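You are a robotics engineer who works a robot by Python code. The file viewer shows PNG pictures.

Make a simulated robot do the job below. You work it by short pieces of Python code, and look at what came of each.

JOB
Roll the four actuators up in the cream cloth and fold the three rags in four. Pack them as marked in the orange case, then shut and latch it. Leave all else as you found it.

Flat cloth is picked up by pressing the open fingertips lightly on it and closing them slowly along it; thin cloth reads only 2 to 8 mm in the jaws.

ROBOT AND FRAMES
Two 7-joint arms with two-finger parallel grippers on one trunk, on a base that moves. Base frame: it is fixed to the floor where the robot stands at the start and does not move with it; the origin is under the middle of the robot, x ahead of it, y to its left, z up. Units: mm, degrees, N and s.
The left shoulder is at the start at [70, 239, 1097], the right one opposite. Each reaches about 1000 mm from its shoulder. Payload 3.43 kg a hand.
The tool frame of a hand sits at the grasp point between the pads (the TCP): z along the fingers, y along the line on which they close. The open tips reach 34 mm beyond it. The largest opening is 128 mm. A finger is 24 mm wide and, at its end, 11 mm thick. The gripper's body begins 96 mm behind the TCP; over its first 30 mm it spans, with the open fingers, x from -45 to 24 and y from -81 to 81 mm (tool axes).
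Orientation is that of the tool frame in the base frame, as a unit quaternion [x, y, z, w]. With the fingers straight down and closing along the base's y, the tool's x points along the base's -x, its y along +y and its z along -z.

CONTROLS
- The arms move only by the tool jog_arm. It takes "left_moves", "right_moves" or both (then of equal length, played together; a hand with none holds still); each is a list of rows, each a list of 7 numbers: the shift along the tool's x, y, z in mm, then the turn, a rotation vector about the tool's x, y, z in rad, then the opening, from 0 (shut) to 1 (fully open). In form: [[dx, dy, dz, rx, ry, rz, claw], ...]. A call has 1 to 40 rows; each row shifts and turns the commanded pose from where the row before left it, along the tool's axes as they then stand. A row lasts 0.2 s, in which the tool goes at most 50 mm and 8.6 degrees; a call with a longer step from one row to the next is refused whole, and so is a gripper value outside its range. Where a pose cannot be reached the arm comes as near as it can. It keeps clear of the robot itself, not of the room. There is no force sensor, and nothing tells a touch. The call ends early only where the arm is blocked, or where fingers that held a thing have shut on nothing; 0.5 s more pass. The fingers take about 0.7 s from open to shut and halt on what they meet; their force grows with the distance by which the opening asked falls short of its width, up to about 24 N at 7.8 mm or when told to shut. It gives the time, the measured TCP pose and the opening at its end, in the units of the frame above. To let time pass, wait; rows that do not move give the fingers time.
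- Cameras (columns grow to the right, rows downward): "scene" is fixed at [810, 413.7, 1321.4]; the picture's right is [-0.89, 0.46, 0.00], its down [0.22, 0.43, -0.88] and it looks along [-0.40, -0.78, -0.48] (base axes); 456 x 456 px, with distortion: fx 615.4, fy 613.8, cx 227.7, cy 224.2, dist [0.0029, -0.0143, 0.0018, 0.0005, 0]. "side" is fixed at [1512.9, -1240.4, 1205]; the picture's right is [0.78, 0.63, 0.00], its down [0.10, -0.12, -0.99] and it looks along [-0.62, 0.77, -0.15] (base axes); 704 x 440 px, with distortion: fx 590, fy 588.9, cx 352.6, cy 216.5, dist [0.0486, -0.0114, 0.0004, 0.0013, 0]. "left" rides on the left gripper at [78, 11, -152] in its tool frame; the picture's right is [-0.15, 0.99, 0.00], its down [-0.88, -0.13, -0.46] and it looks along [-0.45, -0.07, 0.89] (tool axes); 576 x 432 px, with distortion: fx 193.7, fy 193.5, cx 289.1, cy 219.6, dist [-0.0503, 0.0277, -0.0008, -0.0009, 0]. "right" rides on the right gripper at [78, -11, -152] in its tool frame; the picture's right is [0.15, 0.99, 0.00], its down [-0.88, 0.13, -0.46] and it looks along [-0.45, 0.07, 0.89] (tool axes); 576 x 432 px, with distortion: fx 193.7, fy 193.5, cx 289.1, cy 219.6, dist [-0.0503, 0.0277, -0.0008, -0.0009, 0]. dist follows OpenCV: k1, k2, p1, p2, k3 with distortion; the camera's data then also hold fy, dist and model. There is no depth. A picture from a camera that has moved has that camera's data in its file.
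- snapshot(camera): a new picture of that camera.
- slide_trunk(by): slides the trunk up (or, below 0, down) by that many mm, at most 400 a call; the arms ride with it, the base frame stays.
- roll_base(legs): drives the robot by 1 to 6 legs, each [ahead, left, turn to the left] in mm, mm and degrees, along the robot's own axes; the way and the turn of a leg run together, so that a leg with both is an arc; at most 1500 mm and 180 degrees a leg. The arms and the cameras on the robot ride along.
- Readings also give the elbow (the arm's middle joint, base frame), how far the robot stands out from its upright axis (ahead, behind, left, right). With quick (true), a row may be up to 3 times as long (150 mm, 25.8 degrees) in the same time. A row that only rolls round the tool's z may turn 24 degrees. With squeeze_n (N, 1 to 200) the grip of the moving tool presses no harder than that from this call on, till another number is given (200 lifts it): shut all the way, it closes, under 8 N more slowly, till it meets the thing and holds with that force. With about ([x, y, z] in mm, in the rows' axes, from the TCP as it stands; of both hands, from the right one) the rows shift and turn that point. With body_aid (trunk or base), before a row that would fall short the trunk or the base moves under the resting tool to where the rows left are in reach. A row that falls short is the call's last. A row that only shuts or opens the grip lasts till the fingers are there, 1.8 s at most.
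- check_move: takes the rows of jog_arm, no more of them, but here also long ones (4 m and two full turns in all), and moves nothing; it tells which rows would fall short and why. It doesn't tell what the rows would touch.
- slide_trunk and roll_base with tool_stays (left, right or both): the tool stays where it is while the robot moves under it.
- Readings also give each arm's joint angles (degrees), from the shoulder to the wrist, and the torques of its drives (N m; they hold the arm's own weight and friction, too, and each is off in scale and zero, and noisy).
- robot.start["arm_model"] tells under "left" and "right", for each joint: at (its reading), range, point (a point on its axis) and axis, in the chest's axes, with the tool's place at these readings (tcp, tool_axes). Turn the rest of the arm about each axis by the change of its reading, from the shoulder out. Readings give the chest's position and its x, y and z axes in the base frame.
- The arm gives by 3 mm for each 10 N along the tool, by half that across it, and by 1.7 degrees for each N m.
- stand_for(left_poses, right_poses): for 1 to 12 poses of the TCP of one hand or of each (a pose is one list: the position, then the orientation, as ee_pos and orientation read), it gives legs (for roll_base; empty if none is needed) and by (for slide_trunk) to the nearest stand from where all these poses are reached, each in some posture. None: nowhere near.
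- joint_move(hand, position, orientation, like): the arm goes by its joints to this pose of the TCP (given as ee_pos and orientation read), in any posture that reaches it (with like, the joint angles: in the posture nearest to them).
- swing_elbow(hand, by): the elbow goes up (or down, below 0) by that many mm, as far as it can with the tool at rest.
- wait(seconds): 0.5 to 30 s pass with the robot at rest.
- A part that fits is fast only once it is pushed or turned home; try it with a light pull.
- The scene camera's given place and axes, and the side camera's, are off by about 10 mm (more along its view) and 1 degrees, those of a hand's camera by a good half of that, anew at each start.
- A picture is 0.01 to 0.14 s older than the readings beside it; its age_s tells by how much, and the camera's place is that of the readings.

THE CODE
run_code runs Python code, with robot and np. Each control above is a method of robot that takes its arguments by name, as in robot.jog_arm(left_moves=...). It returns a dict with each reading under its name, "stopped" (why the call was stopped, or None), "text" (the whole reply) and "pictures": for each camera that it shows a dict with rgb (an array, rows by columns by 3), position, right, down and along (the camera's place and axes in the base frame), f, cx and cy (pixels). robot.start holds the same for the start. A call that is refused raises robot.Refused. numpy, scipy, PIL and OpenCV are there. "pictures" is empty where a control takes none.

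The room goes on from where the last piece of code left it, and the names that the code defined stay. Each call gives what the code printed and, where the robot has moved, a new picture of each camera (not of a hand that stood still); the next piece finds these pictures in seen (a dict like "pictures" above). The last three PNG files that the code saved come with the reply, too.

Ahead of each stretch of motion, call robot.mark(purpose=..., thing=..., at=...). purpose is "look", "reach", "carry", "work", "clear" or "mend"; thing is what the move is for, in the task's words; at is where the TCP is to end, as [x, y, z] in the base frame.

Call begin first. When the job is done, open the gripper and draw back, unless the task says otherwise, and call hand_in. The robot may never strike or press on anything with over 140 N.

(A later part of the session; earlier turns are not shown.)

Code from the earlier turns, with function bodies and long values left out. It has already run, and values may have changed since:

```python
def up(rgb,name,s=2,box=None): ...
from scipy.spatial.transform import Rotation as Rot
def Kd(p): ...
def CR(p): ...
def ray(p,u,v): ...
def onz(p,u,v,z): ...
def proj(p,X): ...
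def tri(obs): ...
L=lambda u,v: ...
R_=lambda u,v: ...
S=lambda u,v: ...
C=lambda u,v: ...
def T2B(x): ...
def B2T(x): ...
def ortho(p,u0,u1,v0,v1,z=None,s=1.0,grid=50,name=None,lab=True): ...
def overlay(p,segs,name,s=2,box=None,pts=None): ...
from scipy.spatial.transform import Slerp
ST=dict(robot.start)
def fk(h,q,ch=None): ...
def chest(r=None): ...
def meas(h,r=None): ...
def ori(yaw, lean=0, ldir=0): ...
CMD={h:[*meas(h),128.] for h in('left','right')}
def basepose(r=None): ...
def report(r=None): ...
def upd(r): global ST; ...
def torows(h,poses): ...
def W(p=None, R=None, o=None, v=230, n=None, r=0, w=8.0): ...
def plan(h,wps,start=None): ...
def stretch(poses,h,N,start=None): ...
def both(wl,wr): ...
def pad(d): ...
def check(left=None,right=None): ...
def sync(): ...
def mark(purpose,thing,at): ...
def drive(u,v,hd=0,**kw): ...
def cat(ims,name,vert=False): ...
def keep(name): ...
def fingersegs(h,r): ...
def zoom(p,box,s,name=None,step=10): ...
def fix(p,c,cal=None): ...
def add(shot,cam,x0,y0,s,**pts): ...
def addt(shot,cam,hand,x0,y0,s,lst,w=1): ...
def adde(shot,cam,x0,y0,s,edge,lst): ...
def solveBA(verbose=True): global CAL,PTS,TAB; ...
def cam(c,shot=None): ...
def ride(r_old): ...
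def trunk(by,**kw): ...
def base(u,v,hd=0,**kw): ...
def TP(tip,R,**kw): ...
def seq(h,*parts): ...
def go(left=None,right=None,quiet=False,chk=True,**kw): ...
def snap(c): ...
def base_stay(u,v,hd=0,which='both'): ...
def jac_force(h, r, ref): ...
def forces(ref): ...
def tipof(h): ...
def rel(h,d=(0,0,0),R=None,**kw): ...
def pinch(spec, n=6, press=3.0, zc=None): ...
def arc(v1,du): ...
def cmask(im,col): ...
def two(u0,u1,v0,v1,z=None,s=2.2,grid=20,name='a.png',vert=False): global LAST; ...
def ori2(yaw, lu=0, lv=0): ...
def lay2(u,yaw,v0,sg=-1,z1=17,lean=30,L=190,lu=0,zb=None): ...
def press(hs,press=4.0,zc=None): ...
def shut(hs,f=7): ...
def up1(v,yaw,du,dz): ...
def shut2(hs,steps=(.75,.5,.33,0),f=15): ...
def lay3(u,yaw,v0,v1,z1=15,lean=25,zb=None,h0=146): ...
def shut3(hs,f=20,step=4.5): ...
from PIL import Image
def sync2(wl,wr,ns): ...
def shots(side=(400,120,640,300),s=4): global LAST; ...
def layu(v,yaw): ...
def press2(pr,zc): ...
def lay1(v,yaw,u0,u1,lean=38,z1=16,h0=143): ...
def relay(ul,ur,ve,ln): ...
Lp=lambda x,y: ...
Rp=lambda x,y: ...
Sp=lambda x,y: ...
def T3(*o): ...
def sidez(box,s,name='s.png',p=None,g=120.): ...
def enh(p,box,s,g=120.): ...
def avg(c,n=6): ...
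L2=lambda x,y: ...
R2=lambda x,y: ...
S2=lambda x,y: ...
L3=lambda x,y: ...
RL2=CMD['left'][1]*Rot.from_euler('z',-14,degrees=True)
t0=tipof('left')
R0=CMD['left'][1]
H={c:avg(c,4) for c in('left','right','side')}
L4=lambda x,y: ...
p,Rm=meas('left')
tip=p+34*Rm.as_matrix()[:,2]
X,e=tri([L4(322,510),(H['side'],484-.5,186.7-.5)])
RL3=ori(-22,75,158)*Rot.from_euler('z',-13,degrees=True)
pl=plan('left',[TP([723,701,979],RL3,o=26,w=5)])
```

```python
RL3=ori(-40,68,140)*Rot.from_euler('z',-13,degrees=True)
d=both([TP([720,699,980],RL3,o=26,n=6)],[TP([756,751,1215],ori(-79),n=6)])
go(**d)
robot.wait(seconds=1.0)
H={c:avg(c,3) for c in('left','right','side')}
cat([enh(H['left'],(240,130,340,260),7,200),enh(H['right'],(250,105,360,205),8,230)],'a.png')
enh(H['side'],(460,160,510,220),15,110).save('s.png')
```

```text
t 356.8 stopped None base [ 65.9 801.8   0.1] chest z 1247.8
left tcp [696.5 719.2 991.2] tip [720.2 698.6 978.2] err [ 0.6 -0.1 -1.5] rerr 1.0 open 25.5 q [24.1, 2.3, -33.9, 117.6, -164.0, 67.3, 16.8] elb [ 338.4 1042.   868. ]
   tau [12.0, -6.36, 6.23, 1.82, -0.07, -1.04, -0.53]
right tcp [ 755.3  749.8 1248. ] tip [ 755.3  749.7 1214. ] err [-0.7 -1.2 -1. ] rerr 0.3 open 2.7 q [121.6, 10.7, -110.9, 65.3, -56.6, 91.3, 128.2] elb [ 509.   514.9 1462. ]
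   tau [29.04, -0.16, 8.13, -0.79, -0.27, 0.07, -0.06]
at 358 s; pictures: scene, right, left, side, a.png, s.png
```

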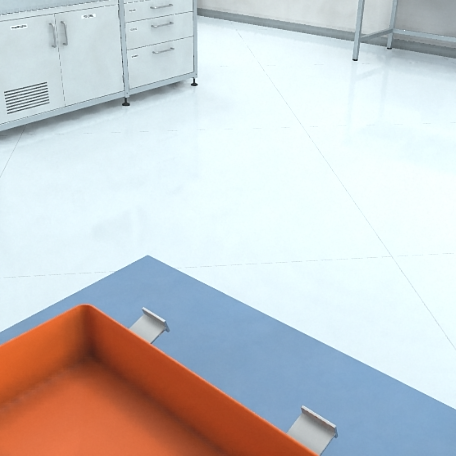

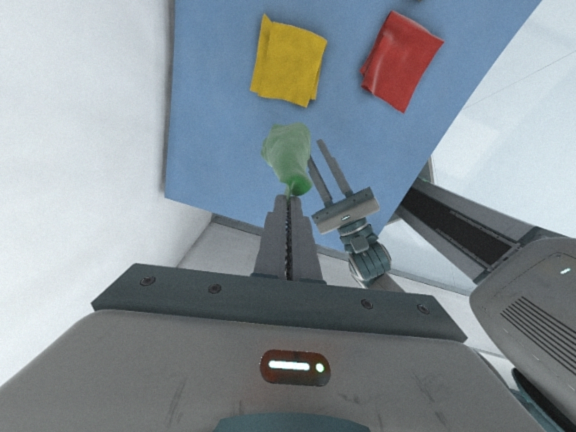

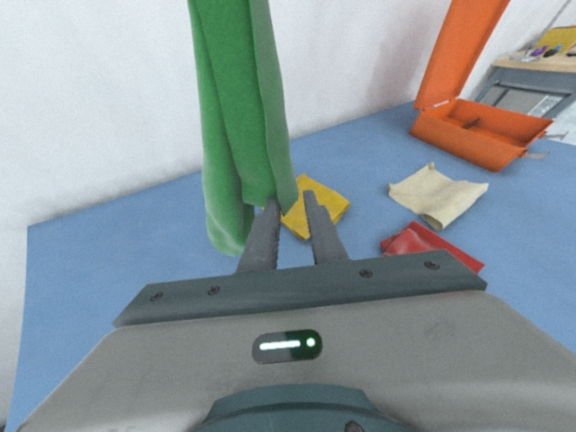

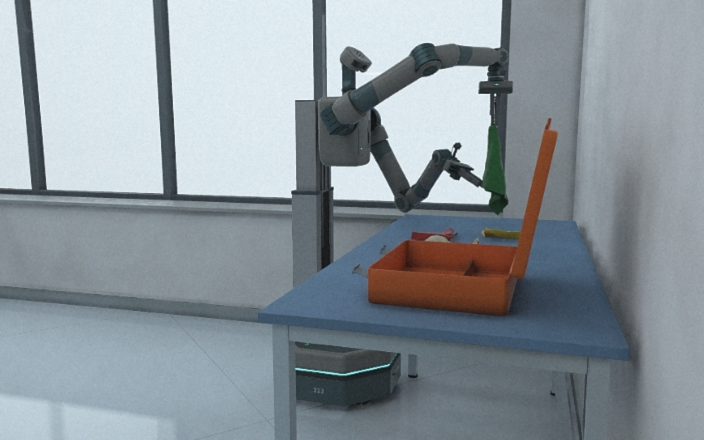

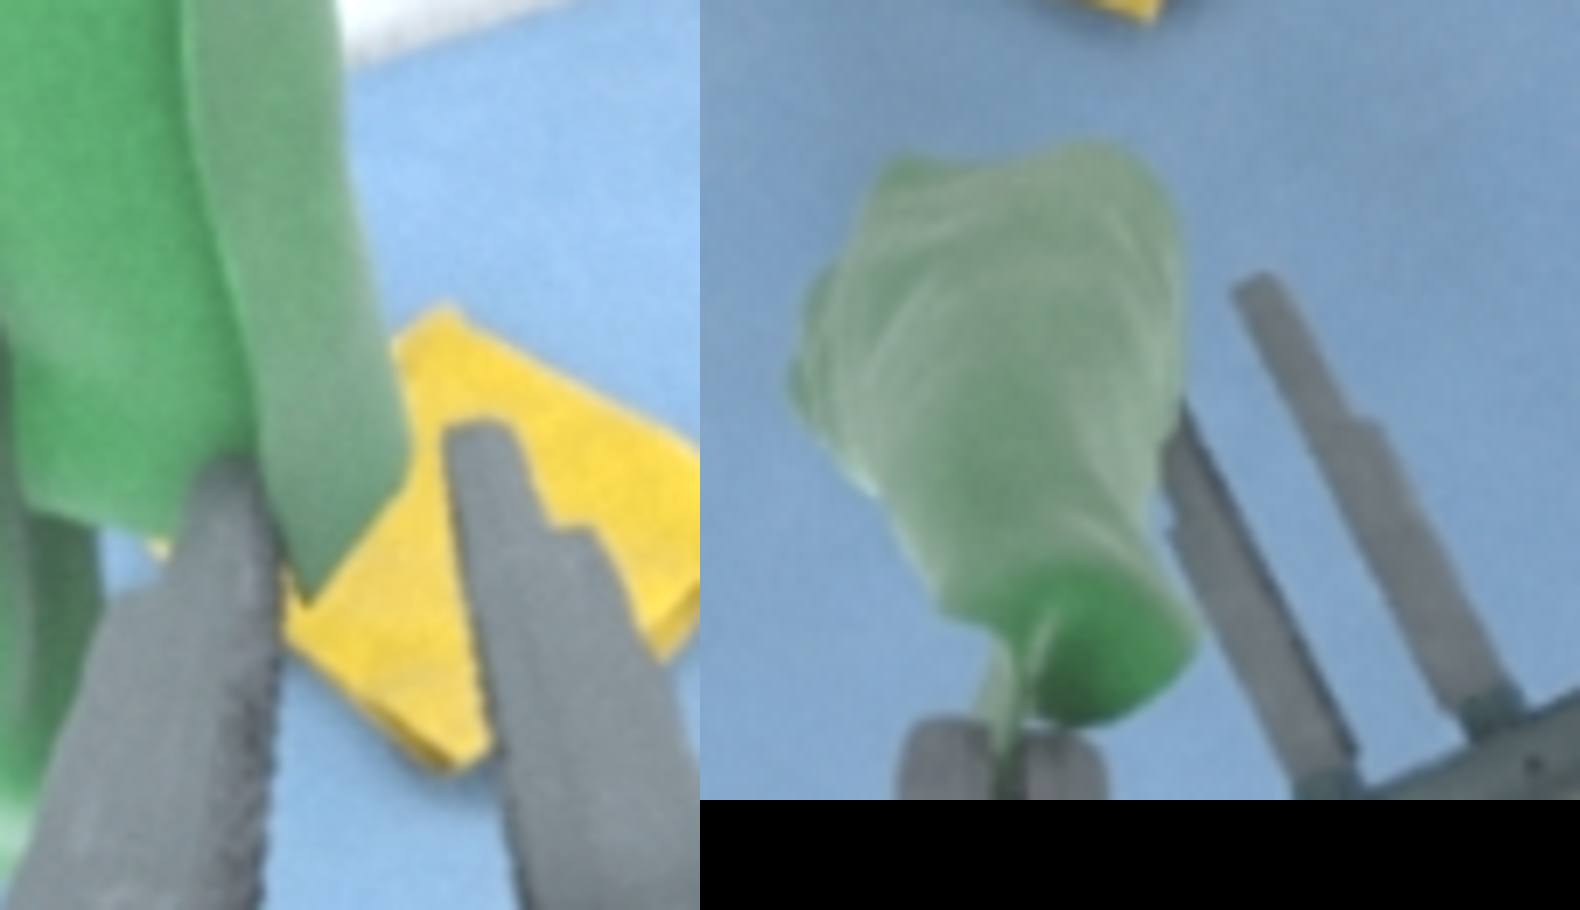

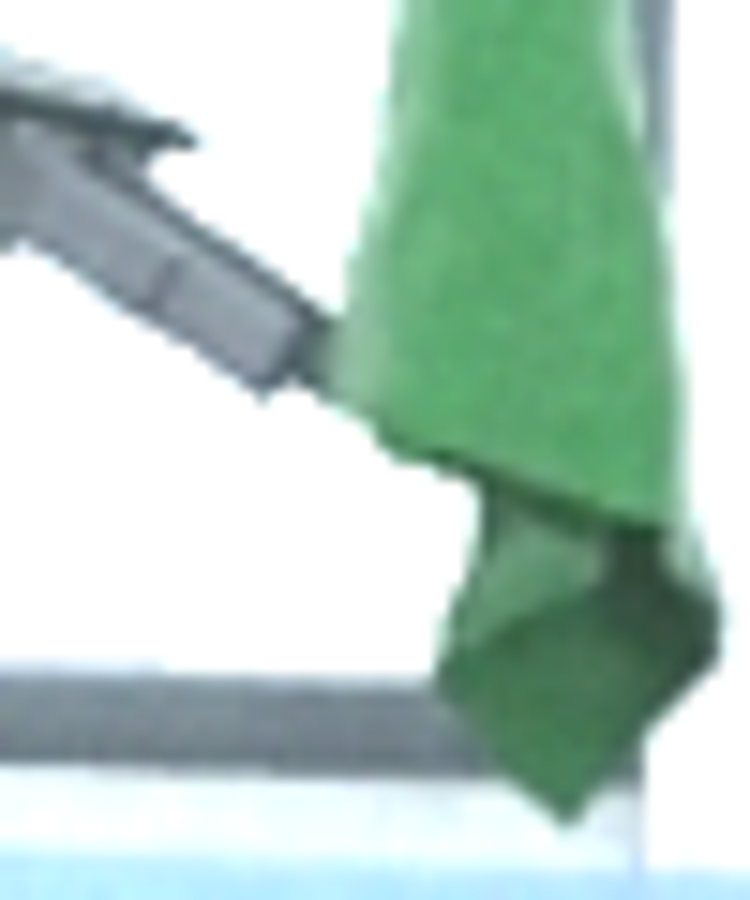

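```python
p,Rm=meas('left'); tip=p+34*Rm.as_matrix()[:,2]
for (x,y),z in[((308,607),971),((262,450),990),((405,480),967)]:
    Q=B2T(onz(*L4(x,y),z)); print(Q.round(1),Rm.inv().apply(Q-tip).round(1))
c=CMD['left']; p1=c[0]+c[1].apply([0,0,4])
go(left=[(p1,c[1],26.),(p1,c[1],26.),(p1,c[1],19.),(p1,c[1],13.),(p1,c[1],0.)],squeeze_n=22,chk=False)
H={c:avg(c,2) for c in('left','right','side')}
cat([enh(H['left'],(240,130,340,260),7,200),enh(H['right'],(250,105,360,205),8,230)],'a.png')
enh(H['side'],(460,160,510,220),15,110).save('s.png')
```

```text
[713.6 712.9 971. ] [-10.4  -9.  -10.5]
[728.5 710.8 990. ] [ 13.2 -12.   -6.1]
[729.3 679.8 967. ] [-4.9  7.4 22. ]
t 360.1 stopped None base [ 65.9 801.8   0.1] chest z 1247.9
left tcp [699.2 716.5 989.3] tip [723.  696.  976.3] err [ 0.6 -0.4 -1.9] rerr 1.1 open 1.9 q [23.8, 1.3, -33.3, 116.8, -164.2, 67.2, 15.7] elb [ 336.6 1035.1  867. ]
   tau [11.72, -6.81, 5.16, 2.04, -0.08, -1.11, -0.42]
right tcp [ 755.6  749.7 1248.2] tip [ 755.7  749.5 1214.2] err [-0.4 -1.3 -0.8] rerr 0.3 open 2.7 q [121.6, 10.7, -110.9, 65.2, -56.7, 91.4, 128.1] elb [ 509.   514.9 1462. ]
   tau [29.2, -0.02, 8.23, -0.55, -0.18, -0.01, -0.02]
at 360 s; pictures: scene, left, side, a.png, s.png
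```

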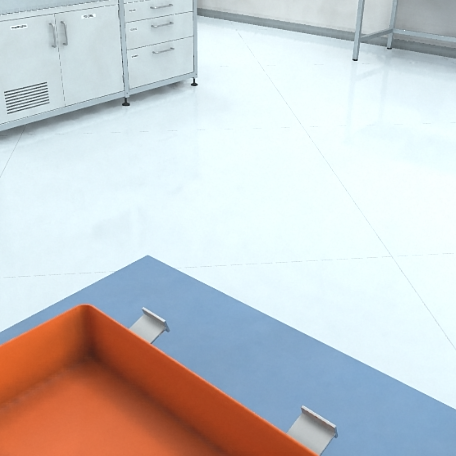

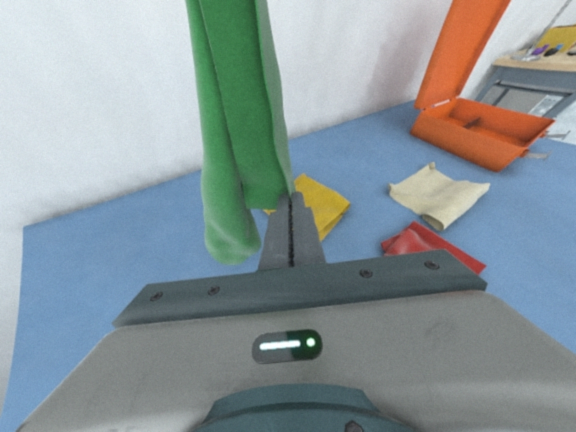

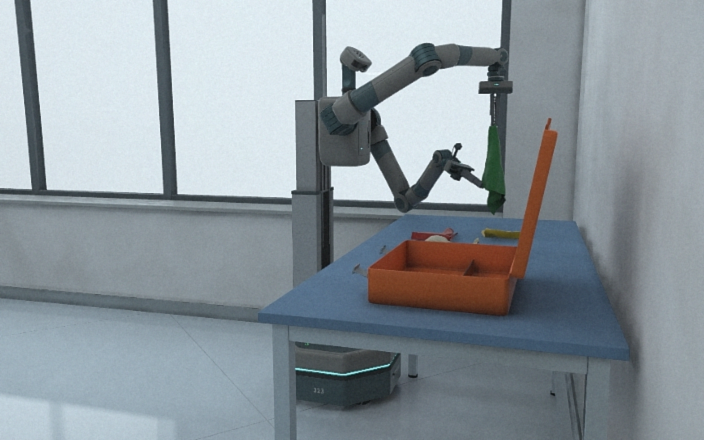

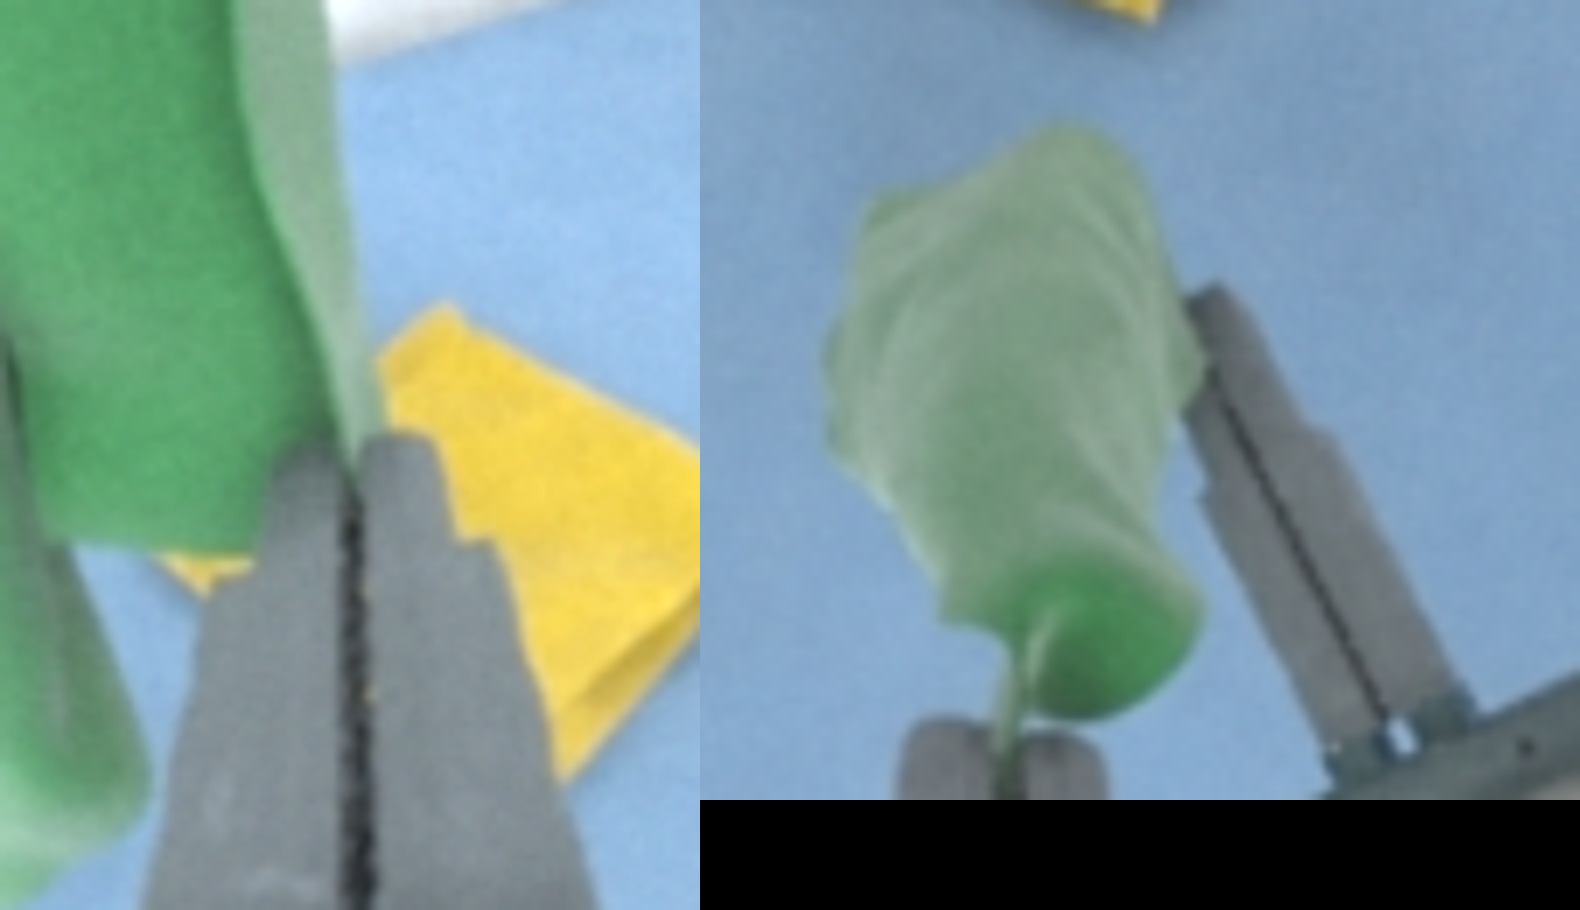

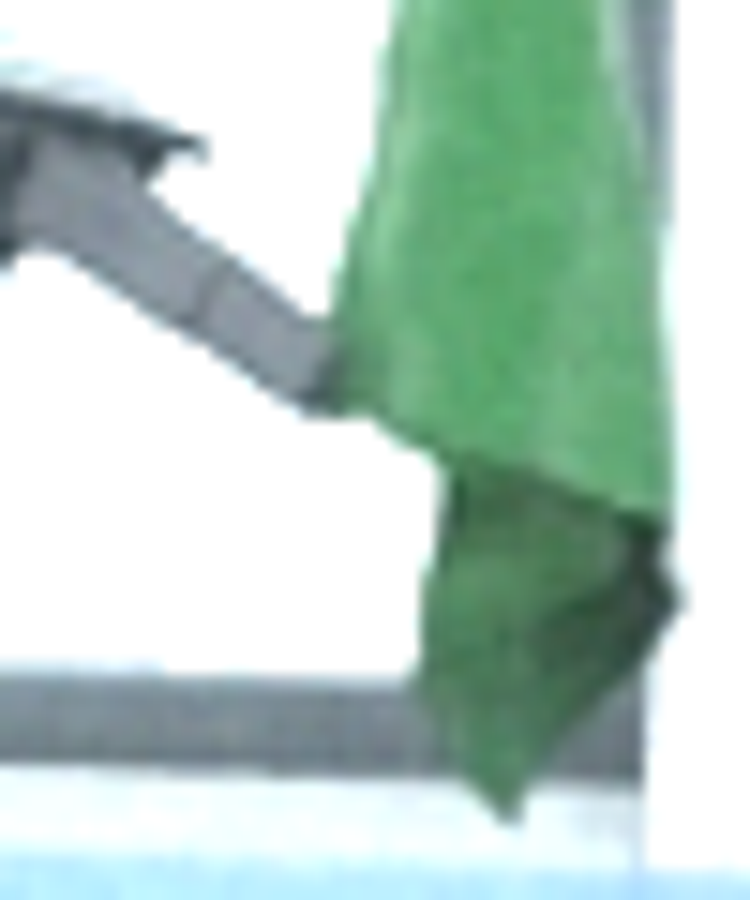

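```python
r0=tipof('right'); l0=tipof('left'); r1=np.array([700,700,1090.]); l1=np.array([458,700,1122.])
d0=l0-r0; d1=l1-r1; n0=np.linalg.norm(d0); n1=np.linalg.norm(d1); om=np.arccos(d0@d1/n0/n1)
N=16; s=np.cumsum(np.r_[.5,np.ones(N-2),.45]); s/=s[-1]
slL=Slerp([0,1],Rot.concatenate([CMD['left'][1],ori(0)])); slR=Slerp([0,1],Rot.concatenate([CMD['right'][1],ori(-112)]))
PL=[];PR=[]
for t in s:
    r=r0+(r1-r0)*np.array([t,t,t**1.6]); dd=(np.sin((1-t)*om)*d0/n0+np.sin(t*om)*d1/n1)/np.sin(om)*(n0+(n1-n0)*t-8*np.sin(np.pi*t))
    Rl=slL(t);Rr=slR(t)
    PL.append((r+dd-34*Rl.as_matrix()[:,2],Rl,0.)); PR.append((r-34*Rr.as_matrix()[:,2],Rr,0.))
print(np.array([p[0]+34*p[1].as_matrix()[:,2] for p in PL]).round()[::3], np.array([p[0]-236*p[1].as_matrix()[:,2] for p in PL]).round()[::3])
check(left=PL,right=PR)
```

```text
[[ 708.  695.  981.]
 [ 628.  690.  999.]
 [ 559.  688. 1025.]
 [ 506.  690. 1057.]
 [ 471.  695. 1093.]
 [ 458.  700. 1122.]] [[ 518.  852. 1092.]
 [ 456.  816. 1164.]
 [ 419.  781. 1236.]
 [ 408.  749. 1302.]
 [ 425.  720. 1358.]
 [ 458.  700. 1392.]]
16 rows: left hand would fall short: row 1, 2, 3, 4, 5 (row 1: joint 5 at its end (1 is at the shoulder); short by 13.0 mm and 2.0 degrees; another posture of the arm reaches the last pose; with body_aid the robot looks for a place from which the rows are in reach)
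at 361 s; pictures: scene, side
```

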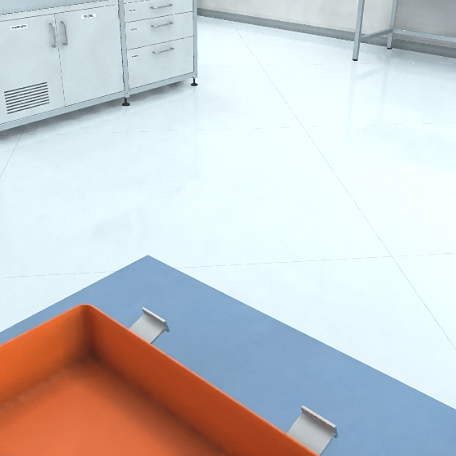

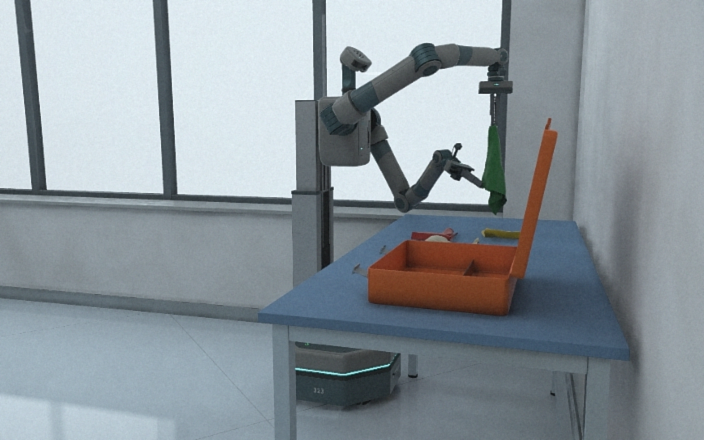

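```python
slL=Slerp([0,.22,.6,1],Rot.concatenate([CMD['left'][1],ori(-50,50,130),ori(-38,22,142),ori(0)]))
PL=[];PR=[]
N=18; s=np.cumsum(np.r_[.5,np.ones(N-2),.45]); s/=s[-1]
for t in s:
    r=r0+(r1-r0)*np.array([t,t,t**1.6]); dd=(np.sin((1-t)*om)*d0/n0+np.sin(t*om)*d1/n1)/np.sin(om)*(n0+(n1-n0)*t-8*np.sin(np.pi*t))
    Rl=slL(t);Rr=slR(t)
    PL.append((r+dd-34*Rl.as_matrix()[:,2],Rl,0.)); PR.append((r-34*Rr.as_matrix()[:,2],Rr,0.))
mark('work','green rag',[580,700,1140])
go(left=PL,right=PR)
H={c:snap(c) for c in('left','right','side')}
cat([Image.fromarray(H[c]['rgb']).resize((864,648),Image.BICUBIC) for c in('left','right')],'a.png')
enh(H['side'],(400,130,520,250),8,130).save('s.png')
```

```text
t 366.2 stopped None base [ 65.9 801.8   0.1] chest z 1248.2
left tcp [ 458.7  702.2 1154.3] tip [ 458.6  702.4 1120.3] err [ 0.7  2.2 -1.7] rerr 1.0 open 1.9 q [97.1, -0.2, -73.0, 112.5, -76.7, 103.2, 114.1] elb [ 562.5 1010.4 1311. ]
   tau [16.02, 0.37, 14.88, -4.6, 0.03, -0.31, -0.47]
right tcp [ 699.5  697.4 1123. ] tip [ 699.6  697.5 1089. ] err [-0.5 -2.6 -1. ] rerr 0.2 open 2.7 q [121.4, 21.2, -121.2, 92.2, -60.5, 72.4, 170.6] elb [ 497.8  436.2 1448. ]
   tau [26.78, -1.47, 9.49, -0.33, -0.07, 0.05, -0.06]
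at 366 s; pictures: scene, right, left, side, a.png, s.png
```

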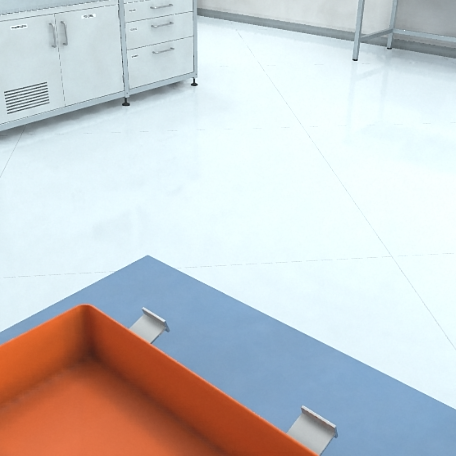

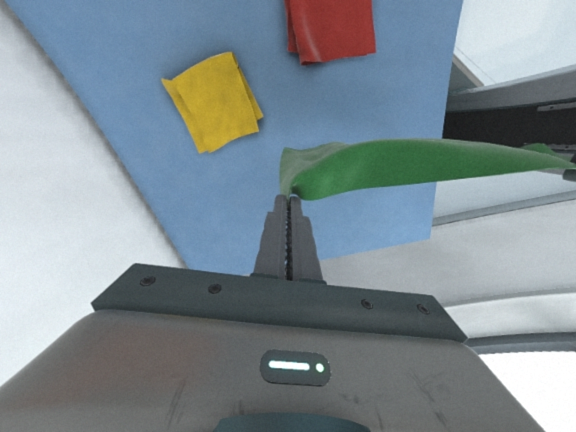

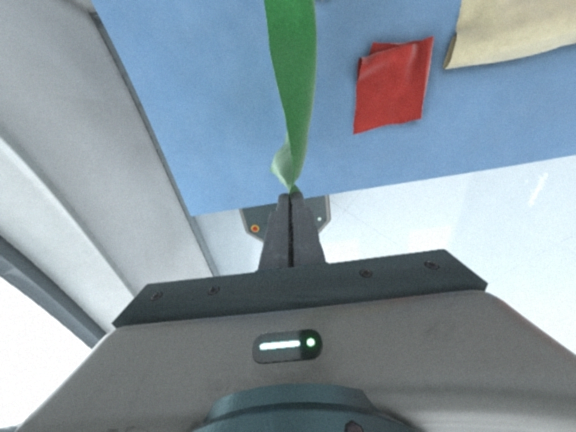

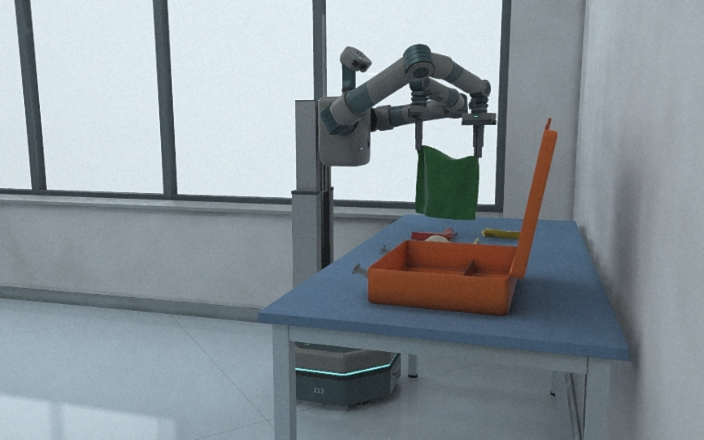

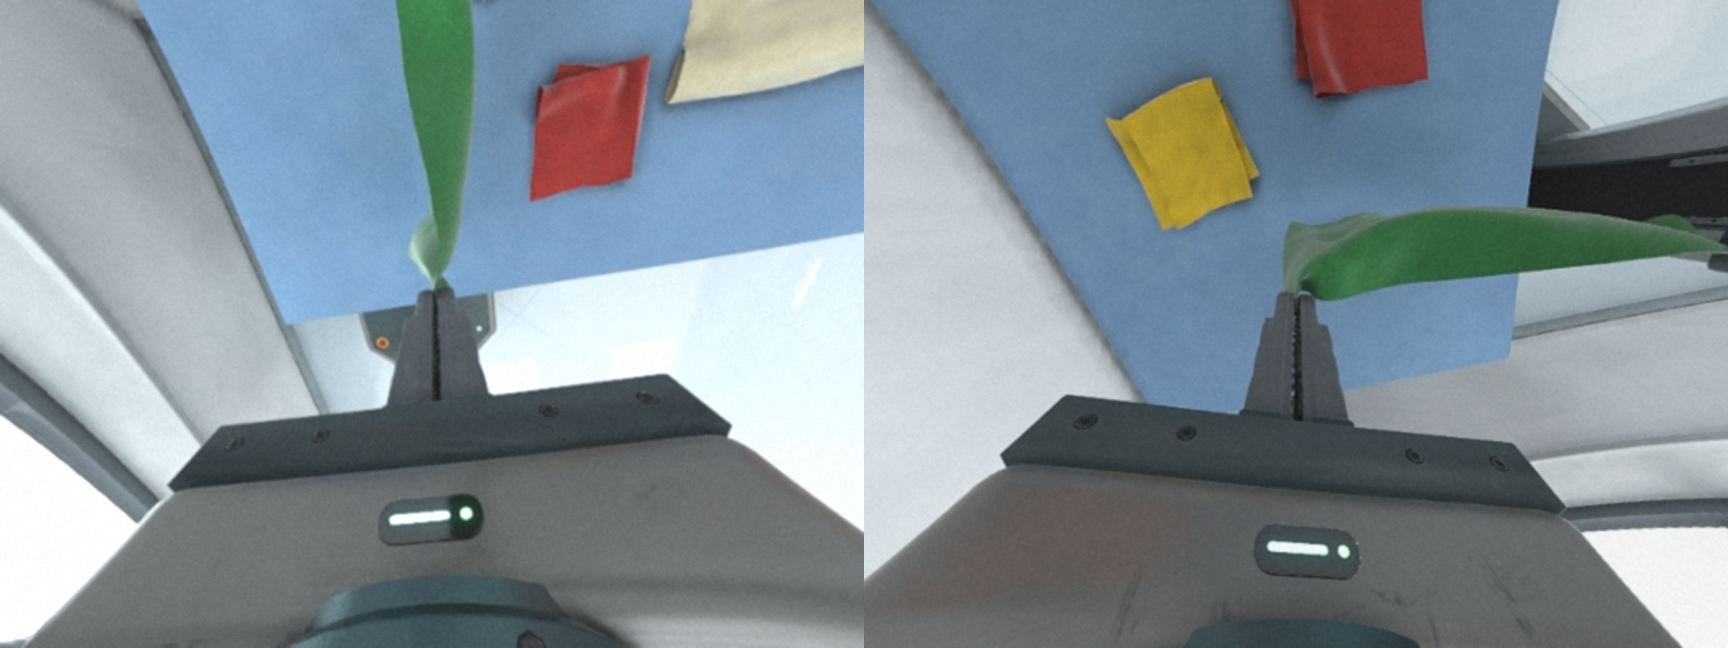

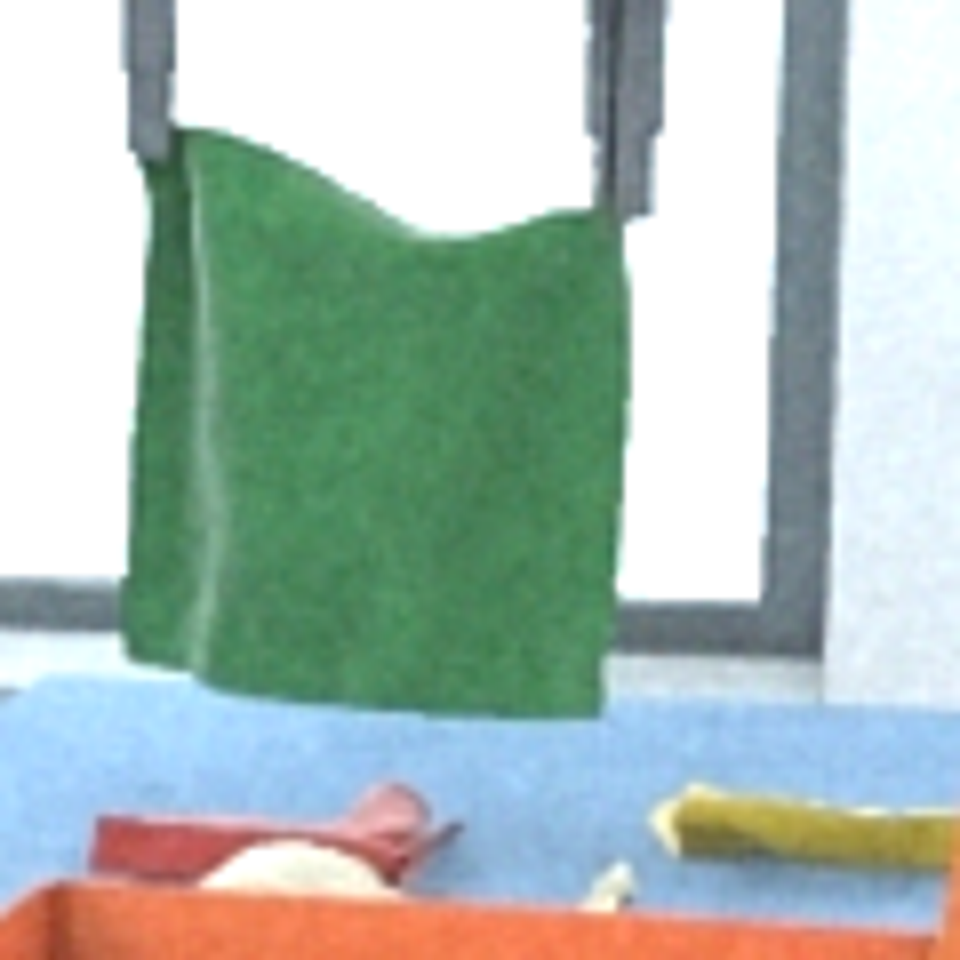

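```python
def layv(u,yaws,dz=0):
    return [TP([u,645,1072+dz],ori2(yaws[0],0,0),r=15),TP([u,668,1036+dz],ori2(yaws[1],0,0),r=20),TP([u,785,938+dz],ori2(yaws[2],0,-6),r=40),TP([u,912,846],ori2(yaws[3],0,-18),r=8),TP([u,900,812],ori2(yaws[3],0,-20))]
d=sync2(layv(427,[0]*4,4),layv(691,[-110,-110,-105,-100]),[4,2,5,5,3])
mark('work','green rag',[560,890,845])
go(**d)
H={c:snap(c) for c in('left','right','side')}
cat([Image.fromarray(H[c]['rgb']).resize((864,648),Image.BICUBIC) for c in('left','right')],'b.png')
two(380,760,590,970,s=2.2)
```

```text
t 371.6 stopped None base [ 65.9 801.8   0.1] chest z 1247.9
left tcp [430.9 893.7 843. ] tip [431.2 905.6 811.1] err [ 3.9  5.3 -0.9] rerr 1.0 open 1.9 q [78.0, 13.6, -111.7, 126.6, -105.6, 96.6, 116.5] elb [ 550.4 1114.  1149. ]
   tau [15.34, -2.54, 12.03, -0.95, 0.2, -0.16, -0.44]
right tcp [691.8 886.4 842.5] tip [691.8 897.9 810.5] err [ 0.8 -1.9 -1.4] rerr 0.3 open 2.7 q [90.7, 7.2, -121.2, 81.4, -75.7, 40.7, 167.2] elb [ 568.4  537.9 1236. ]
   tau [29.51, -0.27, 9.33, 2.07, -0.26, -0.37, -0.04]
at 372 s; pictures: scene, right, left, side, b.png, a.png
```

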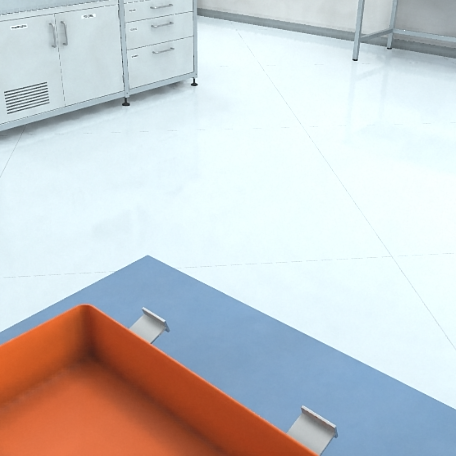

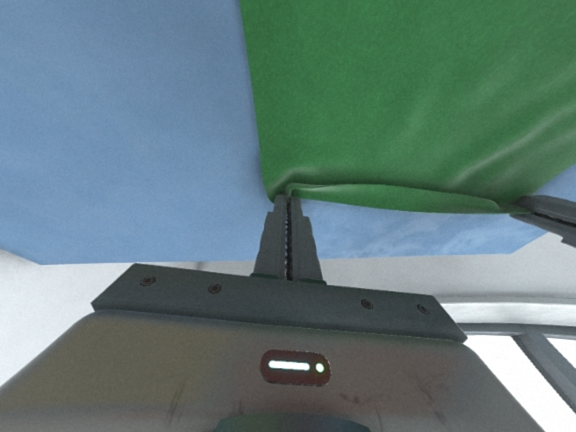

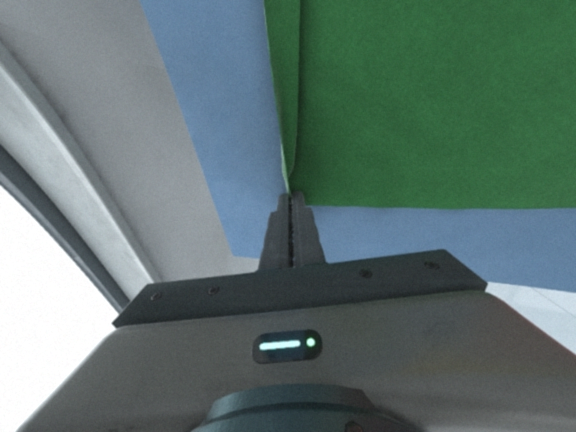

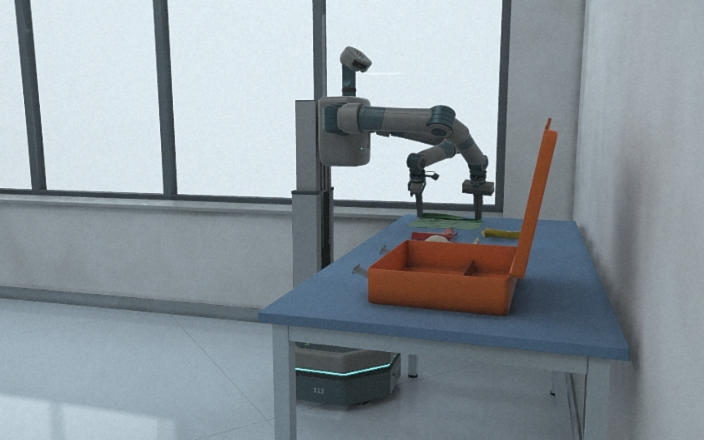

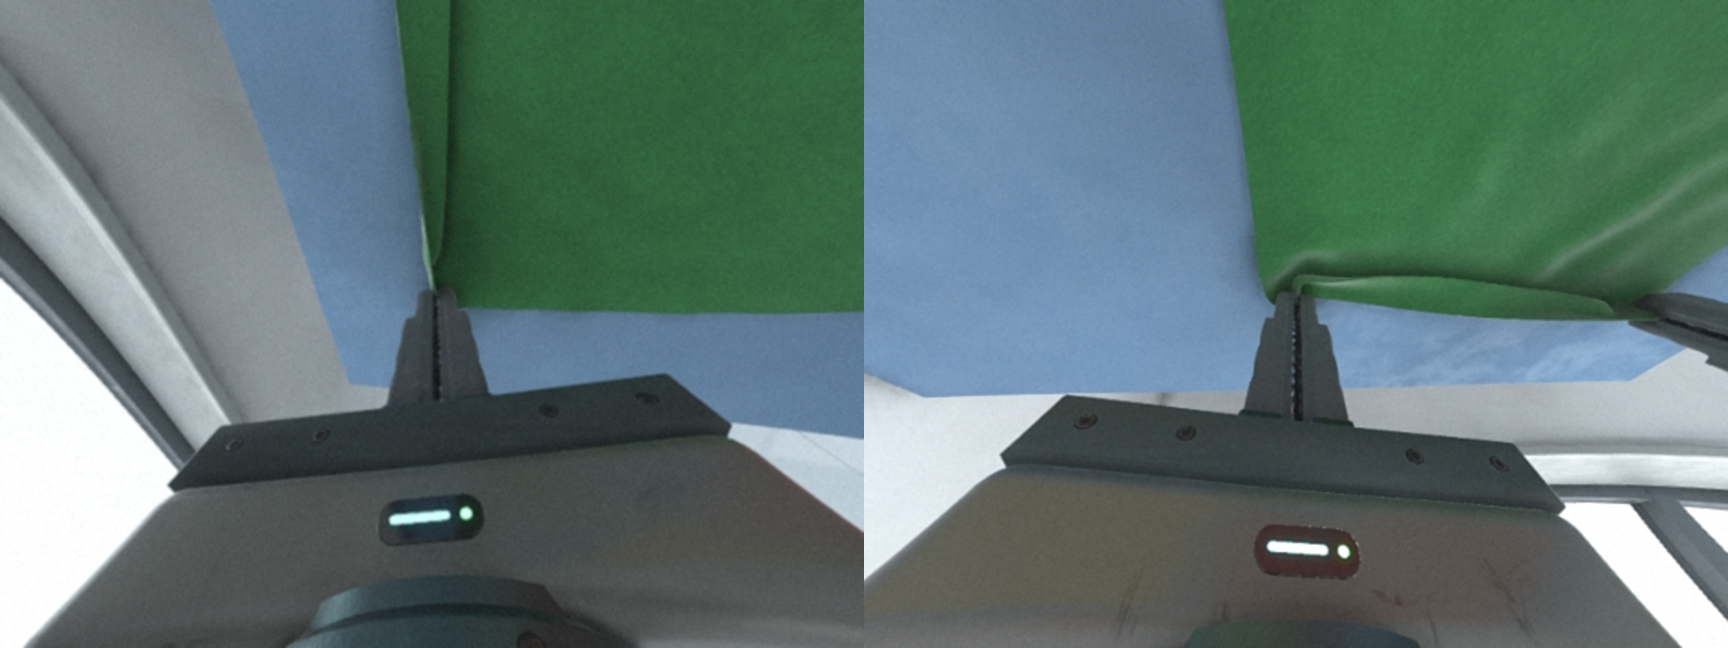

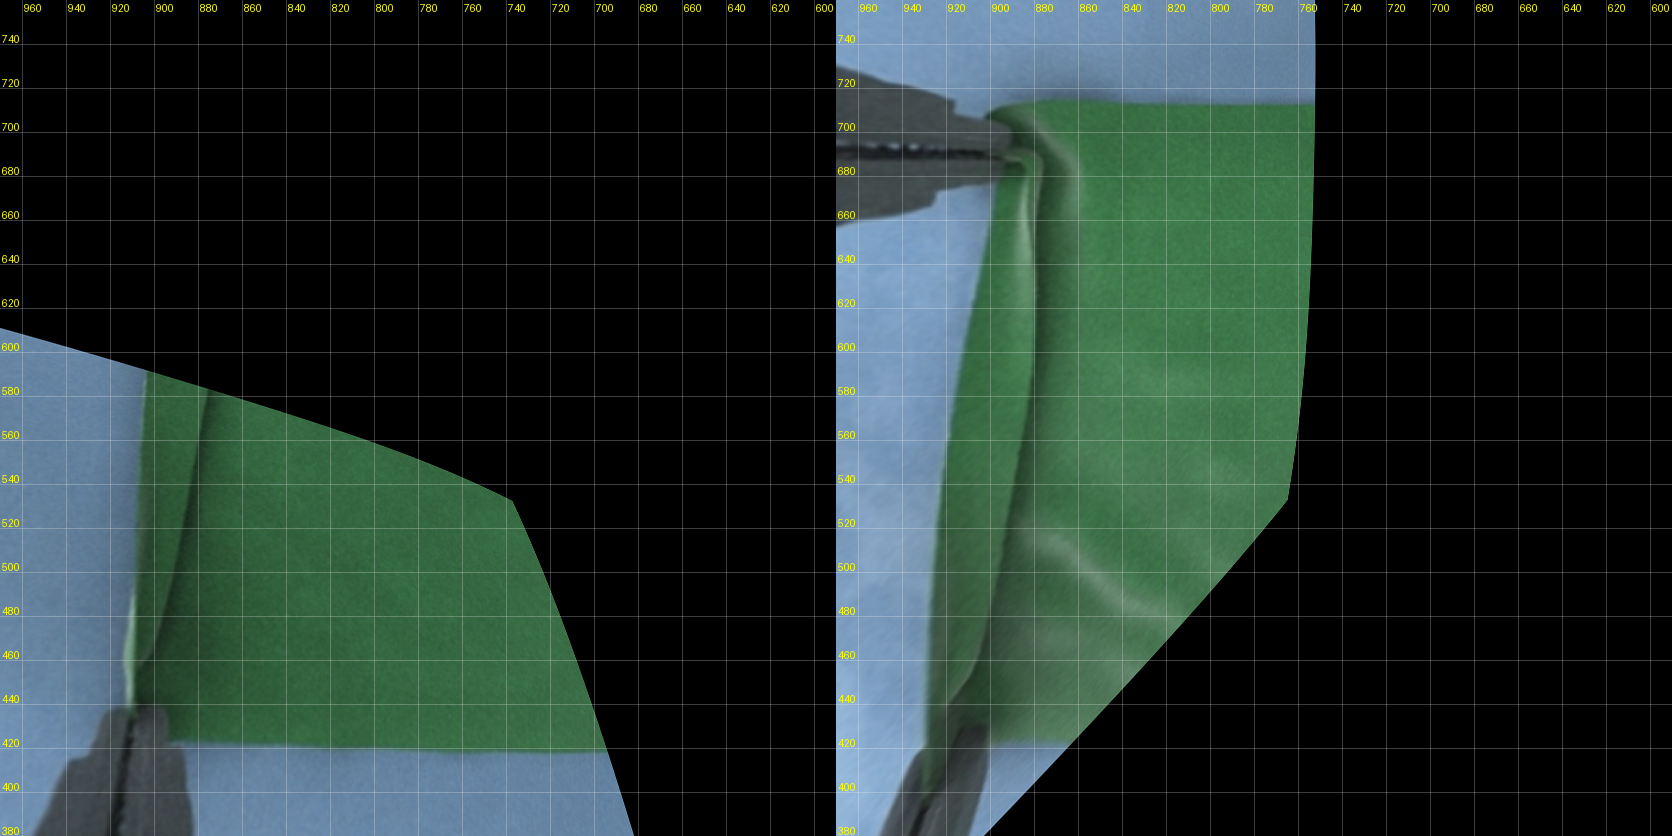

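```python
mark('clear','green rag',[560,890,900])
go(left=[(CMD['left'][0],CMD['left'][1],22.)],right=[(CMD['right'][0],CMD['right'][1],24.)],squeeze_n=200,chk=False,quiet=True)
mark('reach','green rag',[566,780,985])
wl=[TP([427,895,870],ori2(0,0,-15),r=25,o=22),TP([470,935,940],ori2(-45,0,-4),r=40,o=34),TP([566,925,950],ori(-90),o=44)]
wr=[TP([693,892,870],ori2(-97,0,-15),r=25,o=24),TP([680,740,945],ori2(-10,0,-4),r=40,o=34),TP([566,630,950],ori(90),o=44)]
go(**sync2(wl,wr,[3,11,12]))
two(380,760,590,970,s=2.2)
```

```text
t 383.0 stopped None base [ 65.9 801.8   0.1] chest z 1248.3
left tcp [570.8 926.3 982.9] tip [570.7 926.4 948.9] err [ 4.8  1.3 -1.1] rerr 0.7 open 42.9 q [92.4, 34.3, -97.6, 120.3, -91.5, 83.6, -4.8] elb [ 510.4 1257.4 1260. ]
   tau [16.64, -2.41, 14.72, -3.56, -0.07, -0.41, -0.38]
right tcp [565.7 629.  982.8] tip [565.8 629.1 948.8] err [-0.3 -1.  -1.2] rerr 0.2 open 42.6 q [106.1, 38.7, -115.6, 123.7, -88.2, 70.2, -8.0] elb [ 482.7  319.  1333. ]
   tau [22.74, -2.57, 9.38, 3.3, -0.1, 0.04, -0.05]
at 383 s; pictures: scene, right, left, side, a.png
```

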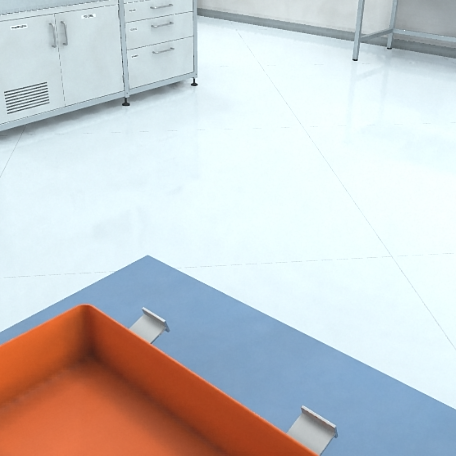

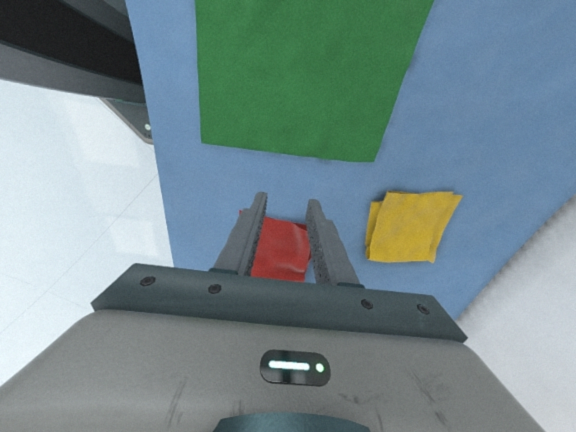

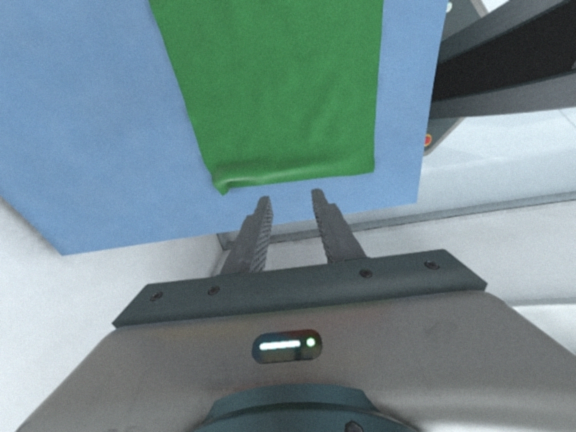

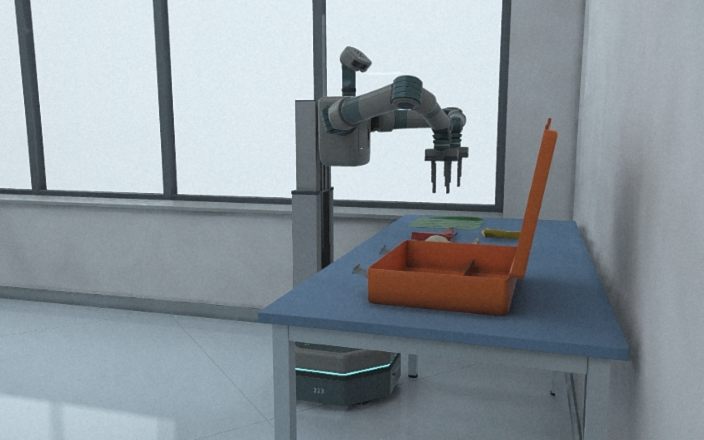

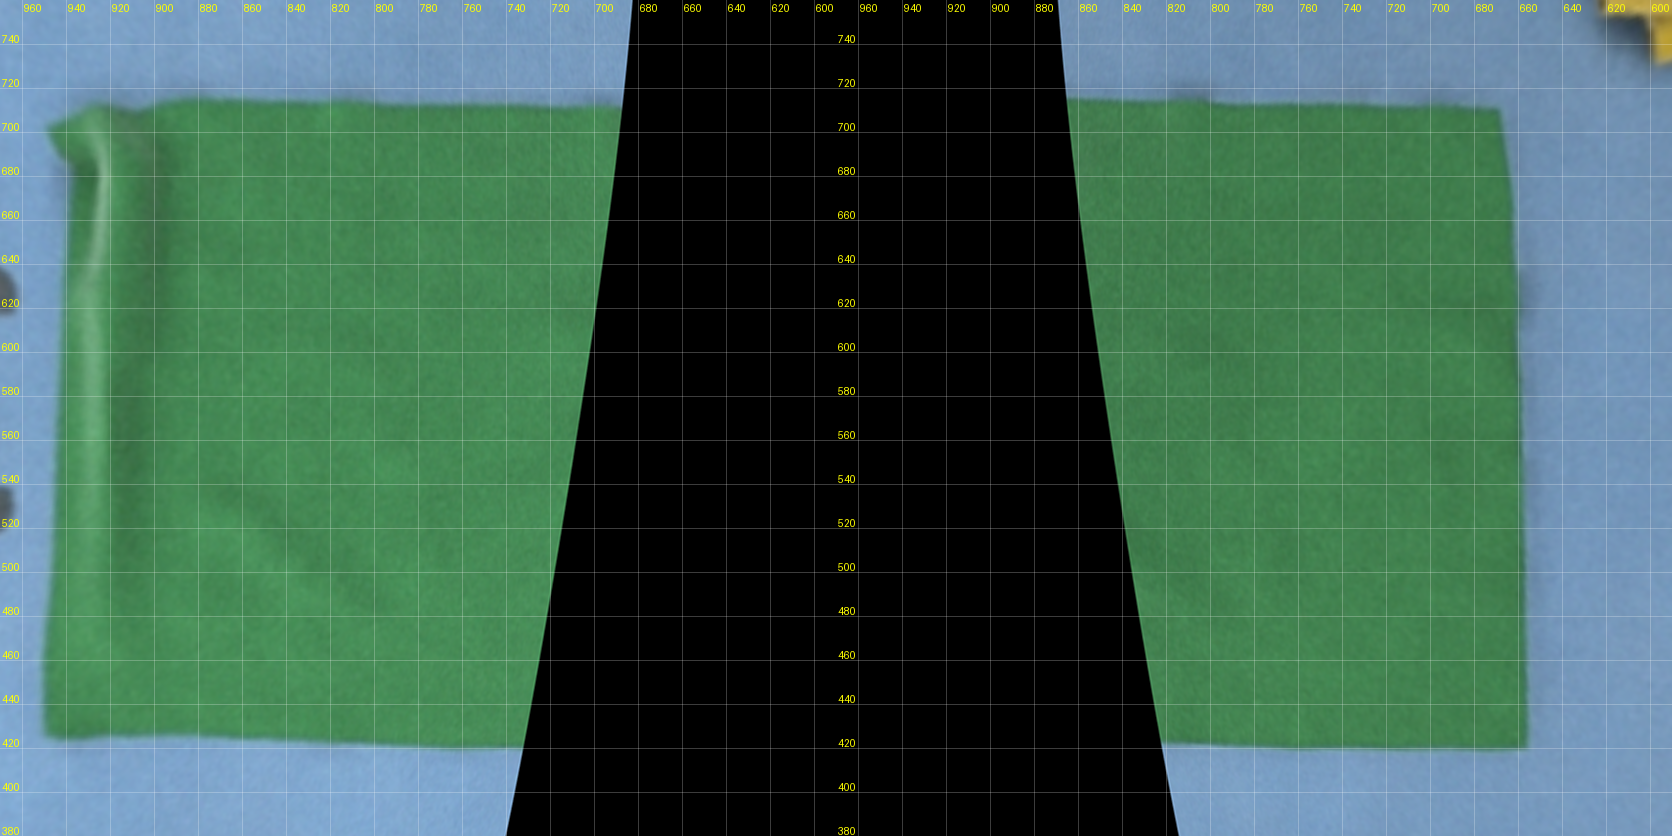

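```python
p,Rm=meas('left'); CMD['left']=[p-np.array([1.0,1.2,-0.6]),Rm,CMD['left'][2]]
mark('reach','green rag',[565,802,835])
wl=[TP([565,931,840],ori(-90),r=20),TP([565,931,806],ori(-90),v=100)]
wr=[TP([564,673,840],ori(90),r=20),TP([564,673,806],ori(90),v=100)]
go(**both(wl,wr))
REF=dict(ST)
press2({'left':7.,'right':6.5},801.5)
forces(REF)
shut3(['left','right'])
forces(REF)
two(380,760,590,970,s=2.2)
```

```text
t 384.7 stopped None base [ 65.9 801.8   0.1] chest z 1247.8
left tcp [565.8 933.1 839.2] tip [566.  933.2 805.2] err [ 0.8  2.1 -0.8] rerr 0.4 open 42.9 q [80.2, 33.2, -106.0, 115.9, -107.8, 74.9, -4.0] elb [ 506.8 1251.3 1176. ]
   tau [16.33, -0.07, 14.15, -1.63, -0.03, -0.39, -0.43]
right tcp [564.  671.9 838.8] tip [564.  671.9 804.8] err [ 0.  -1.1 -1.2] rerr 0.2 open 42.6 q [90.9, 29.8, -120.6, 116.2, -103.9, 62.7, -0.1] elb [ 525.8  375.8 1238. ]
   tau [24.35, -0.61, 9.02, 5.53, -0.24, -0.12, -0.08]
F {'left': [0.6, 0.9, 14.5], 'right': [-1.0, -0.9, 15.0]}
t 388.9 stopped None base [ 65.9 801.8   0.1] chest z 1248.0
left tcp [567.2 932.3 835.4] tip [567.5 932.4 801.4] err [2.2 1.3 6.1] rerr 0.5 open 2.7 q [79.7, 33.0, -106.0, 114.9, -108.0, 74.6, -4.6] elb [ 507.3 1250.  1172. ]
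   tau [11.23, 0.24, 7.34, -2.56, 0.02, -0.36, -0.43]
right tcp [565.1 672.8 835.6] tip [565.3 672.8 801.6] err [ 1.1 -0.2  5.4] rerr 0.3 open 2.7 q [90.4, 29.5, -120.6, 115.5, -104.2, 62.7, -0.5] elb [ 526.6  377.6 1234. ]
   tau [17.9, -1.88, 4.93, 4.37, -0.07, -0.25, -0.02]
F {'left': [0.2, -0.3, 15.6], 'right': [0.2, -0.6, 14.9]}
at 389 s; pictures: scene, right, left, side, a.png
```

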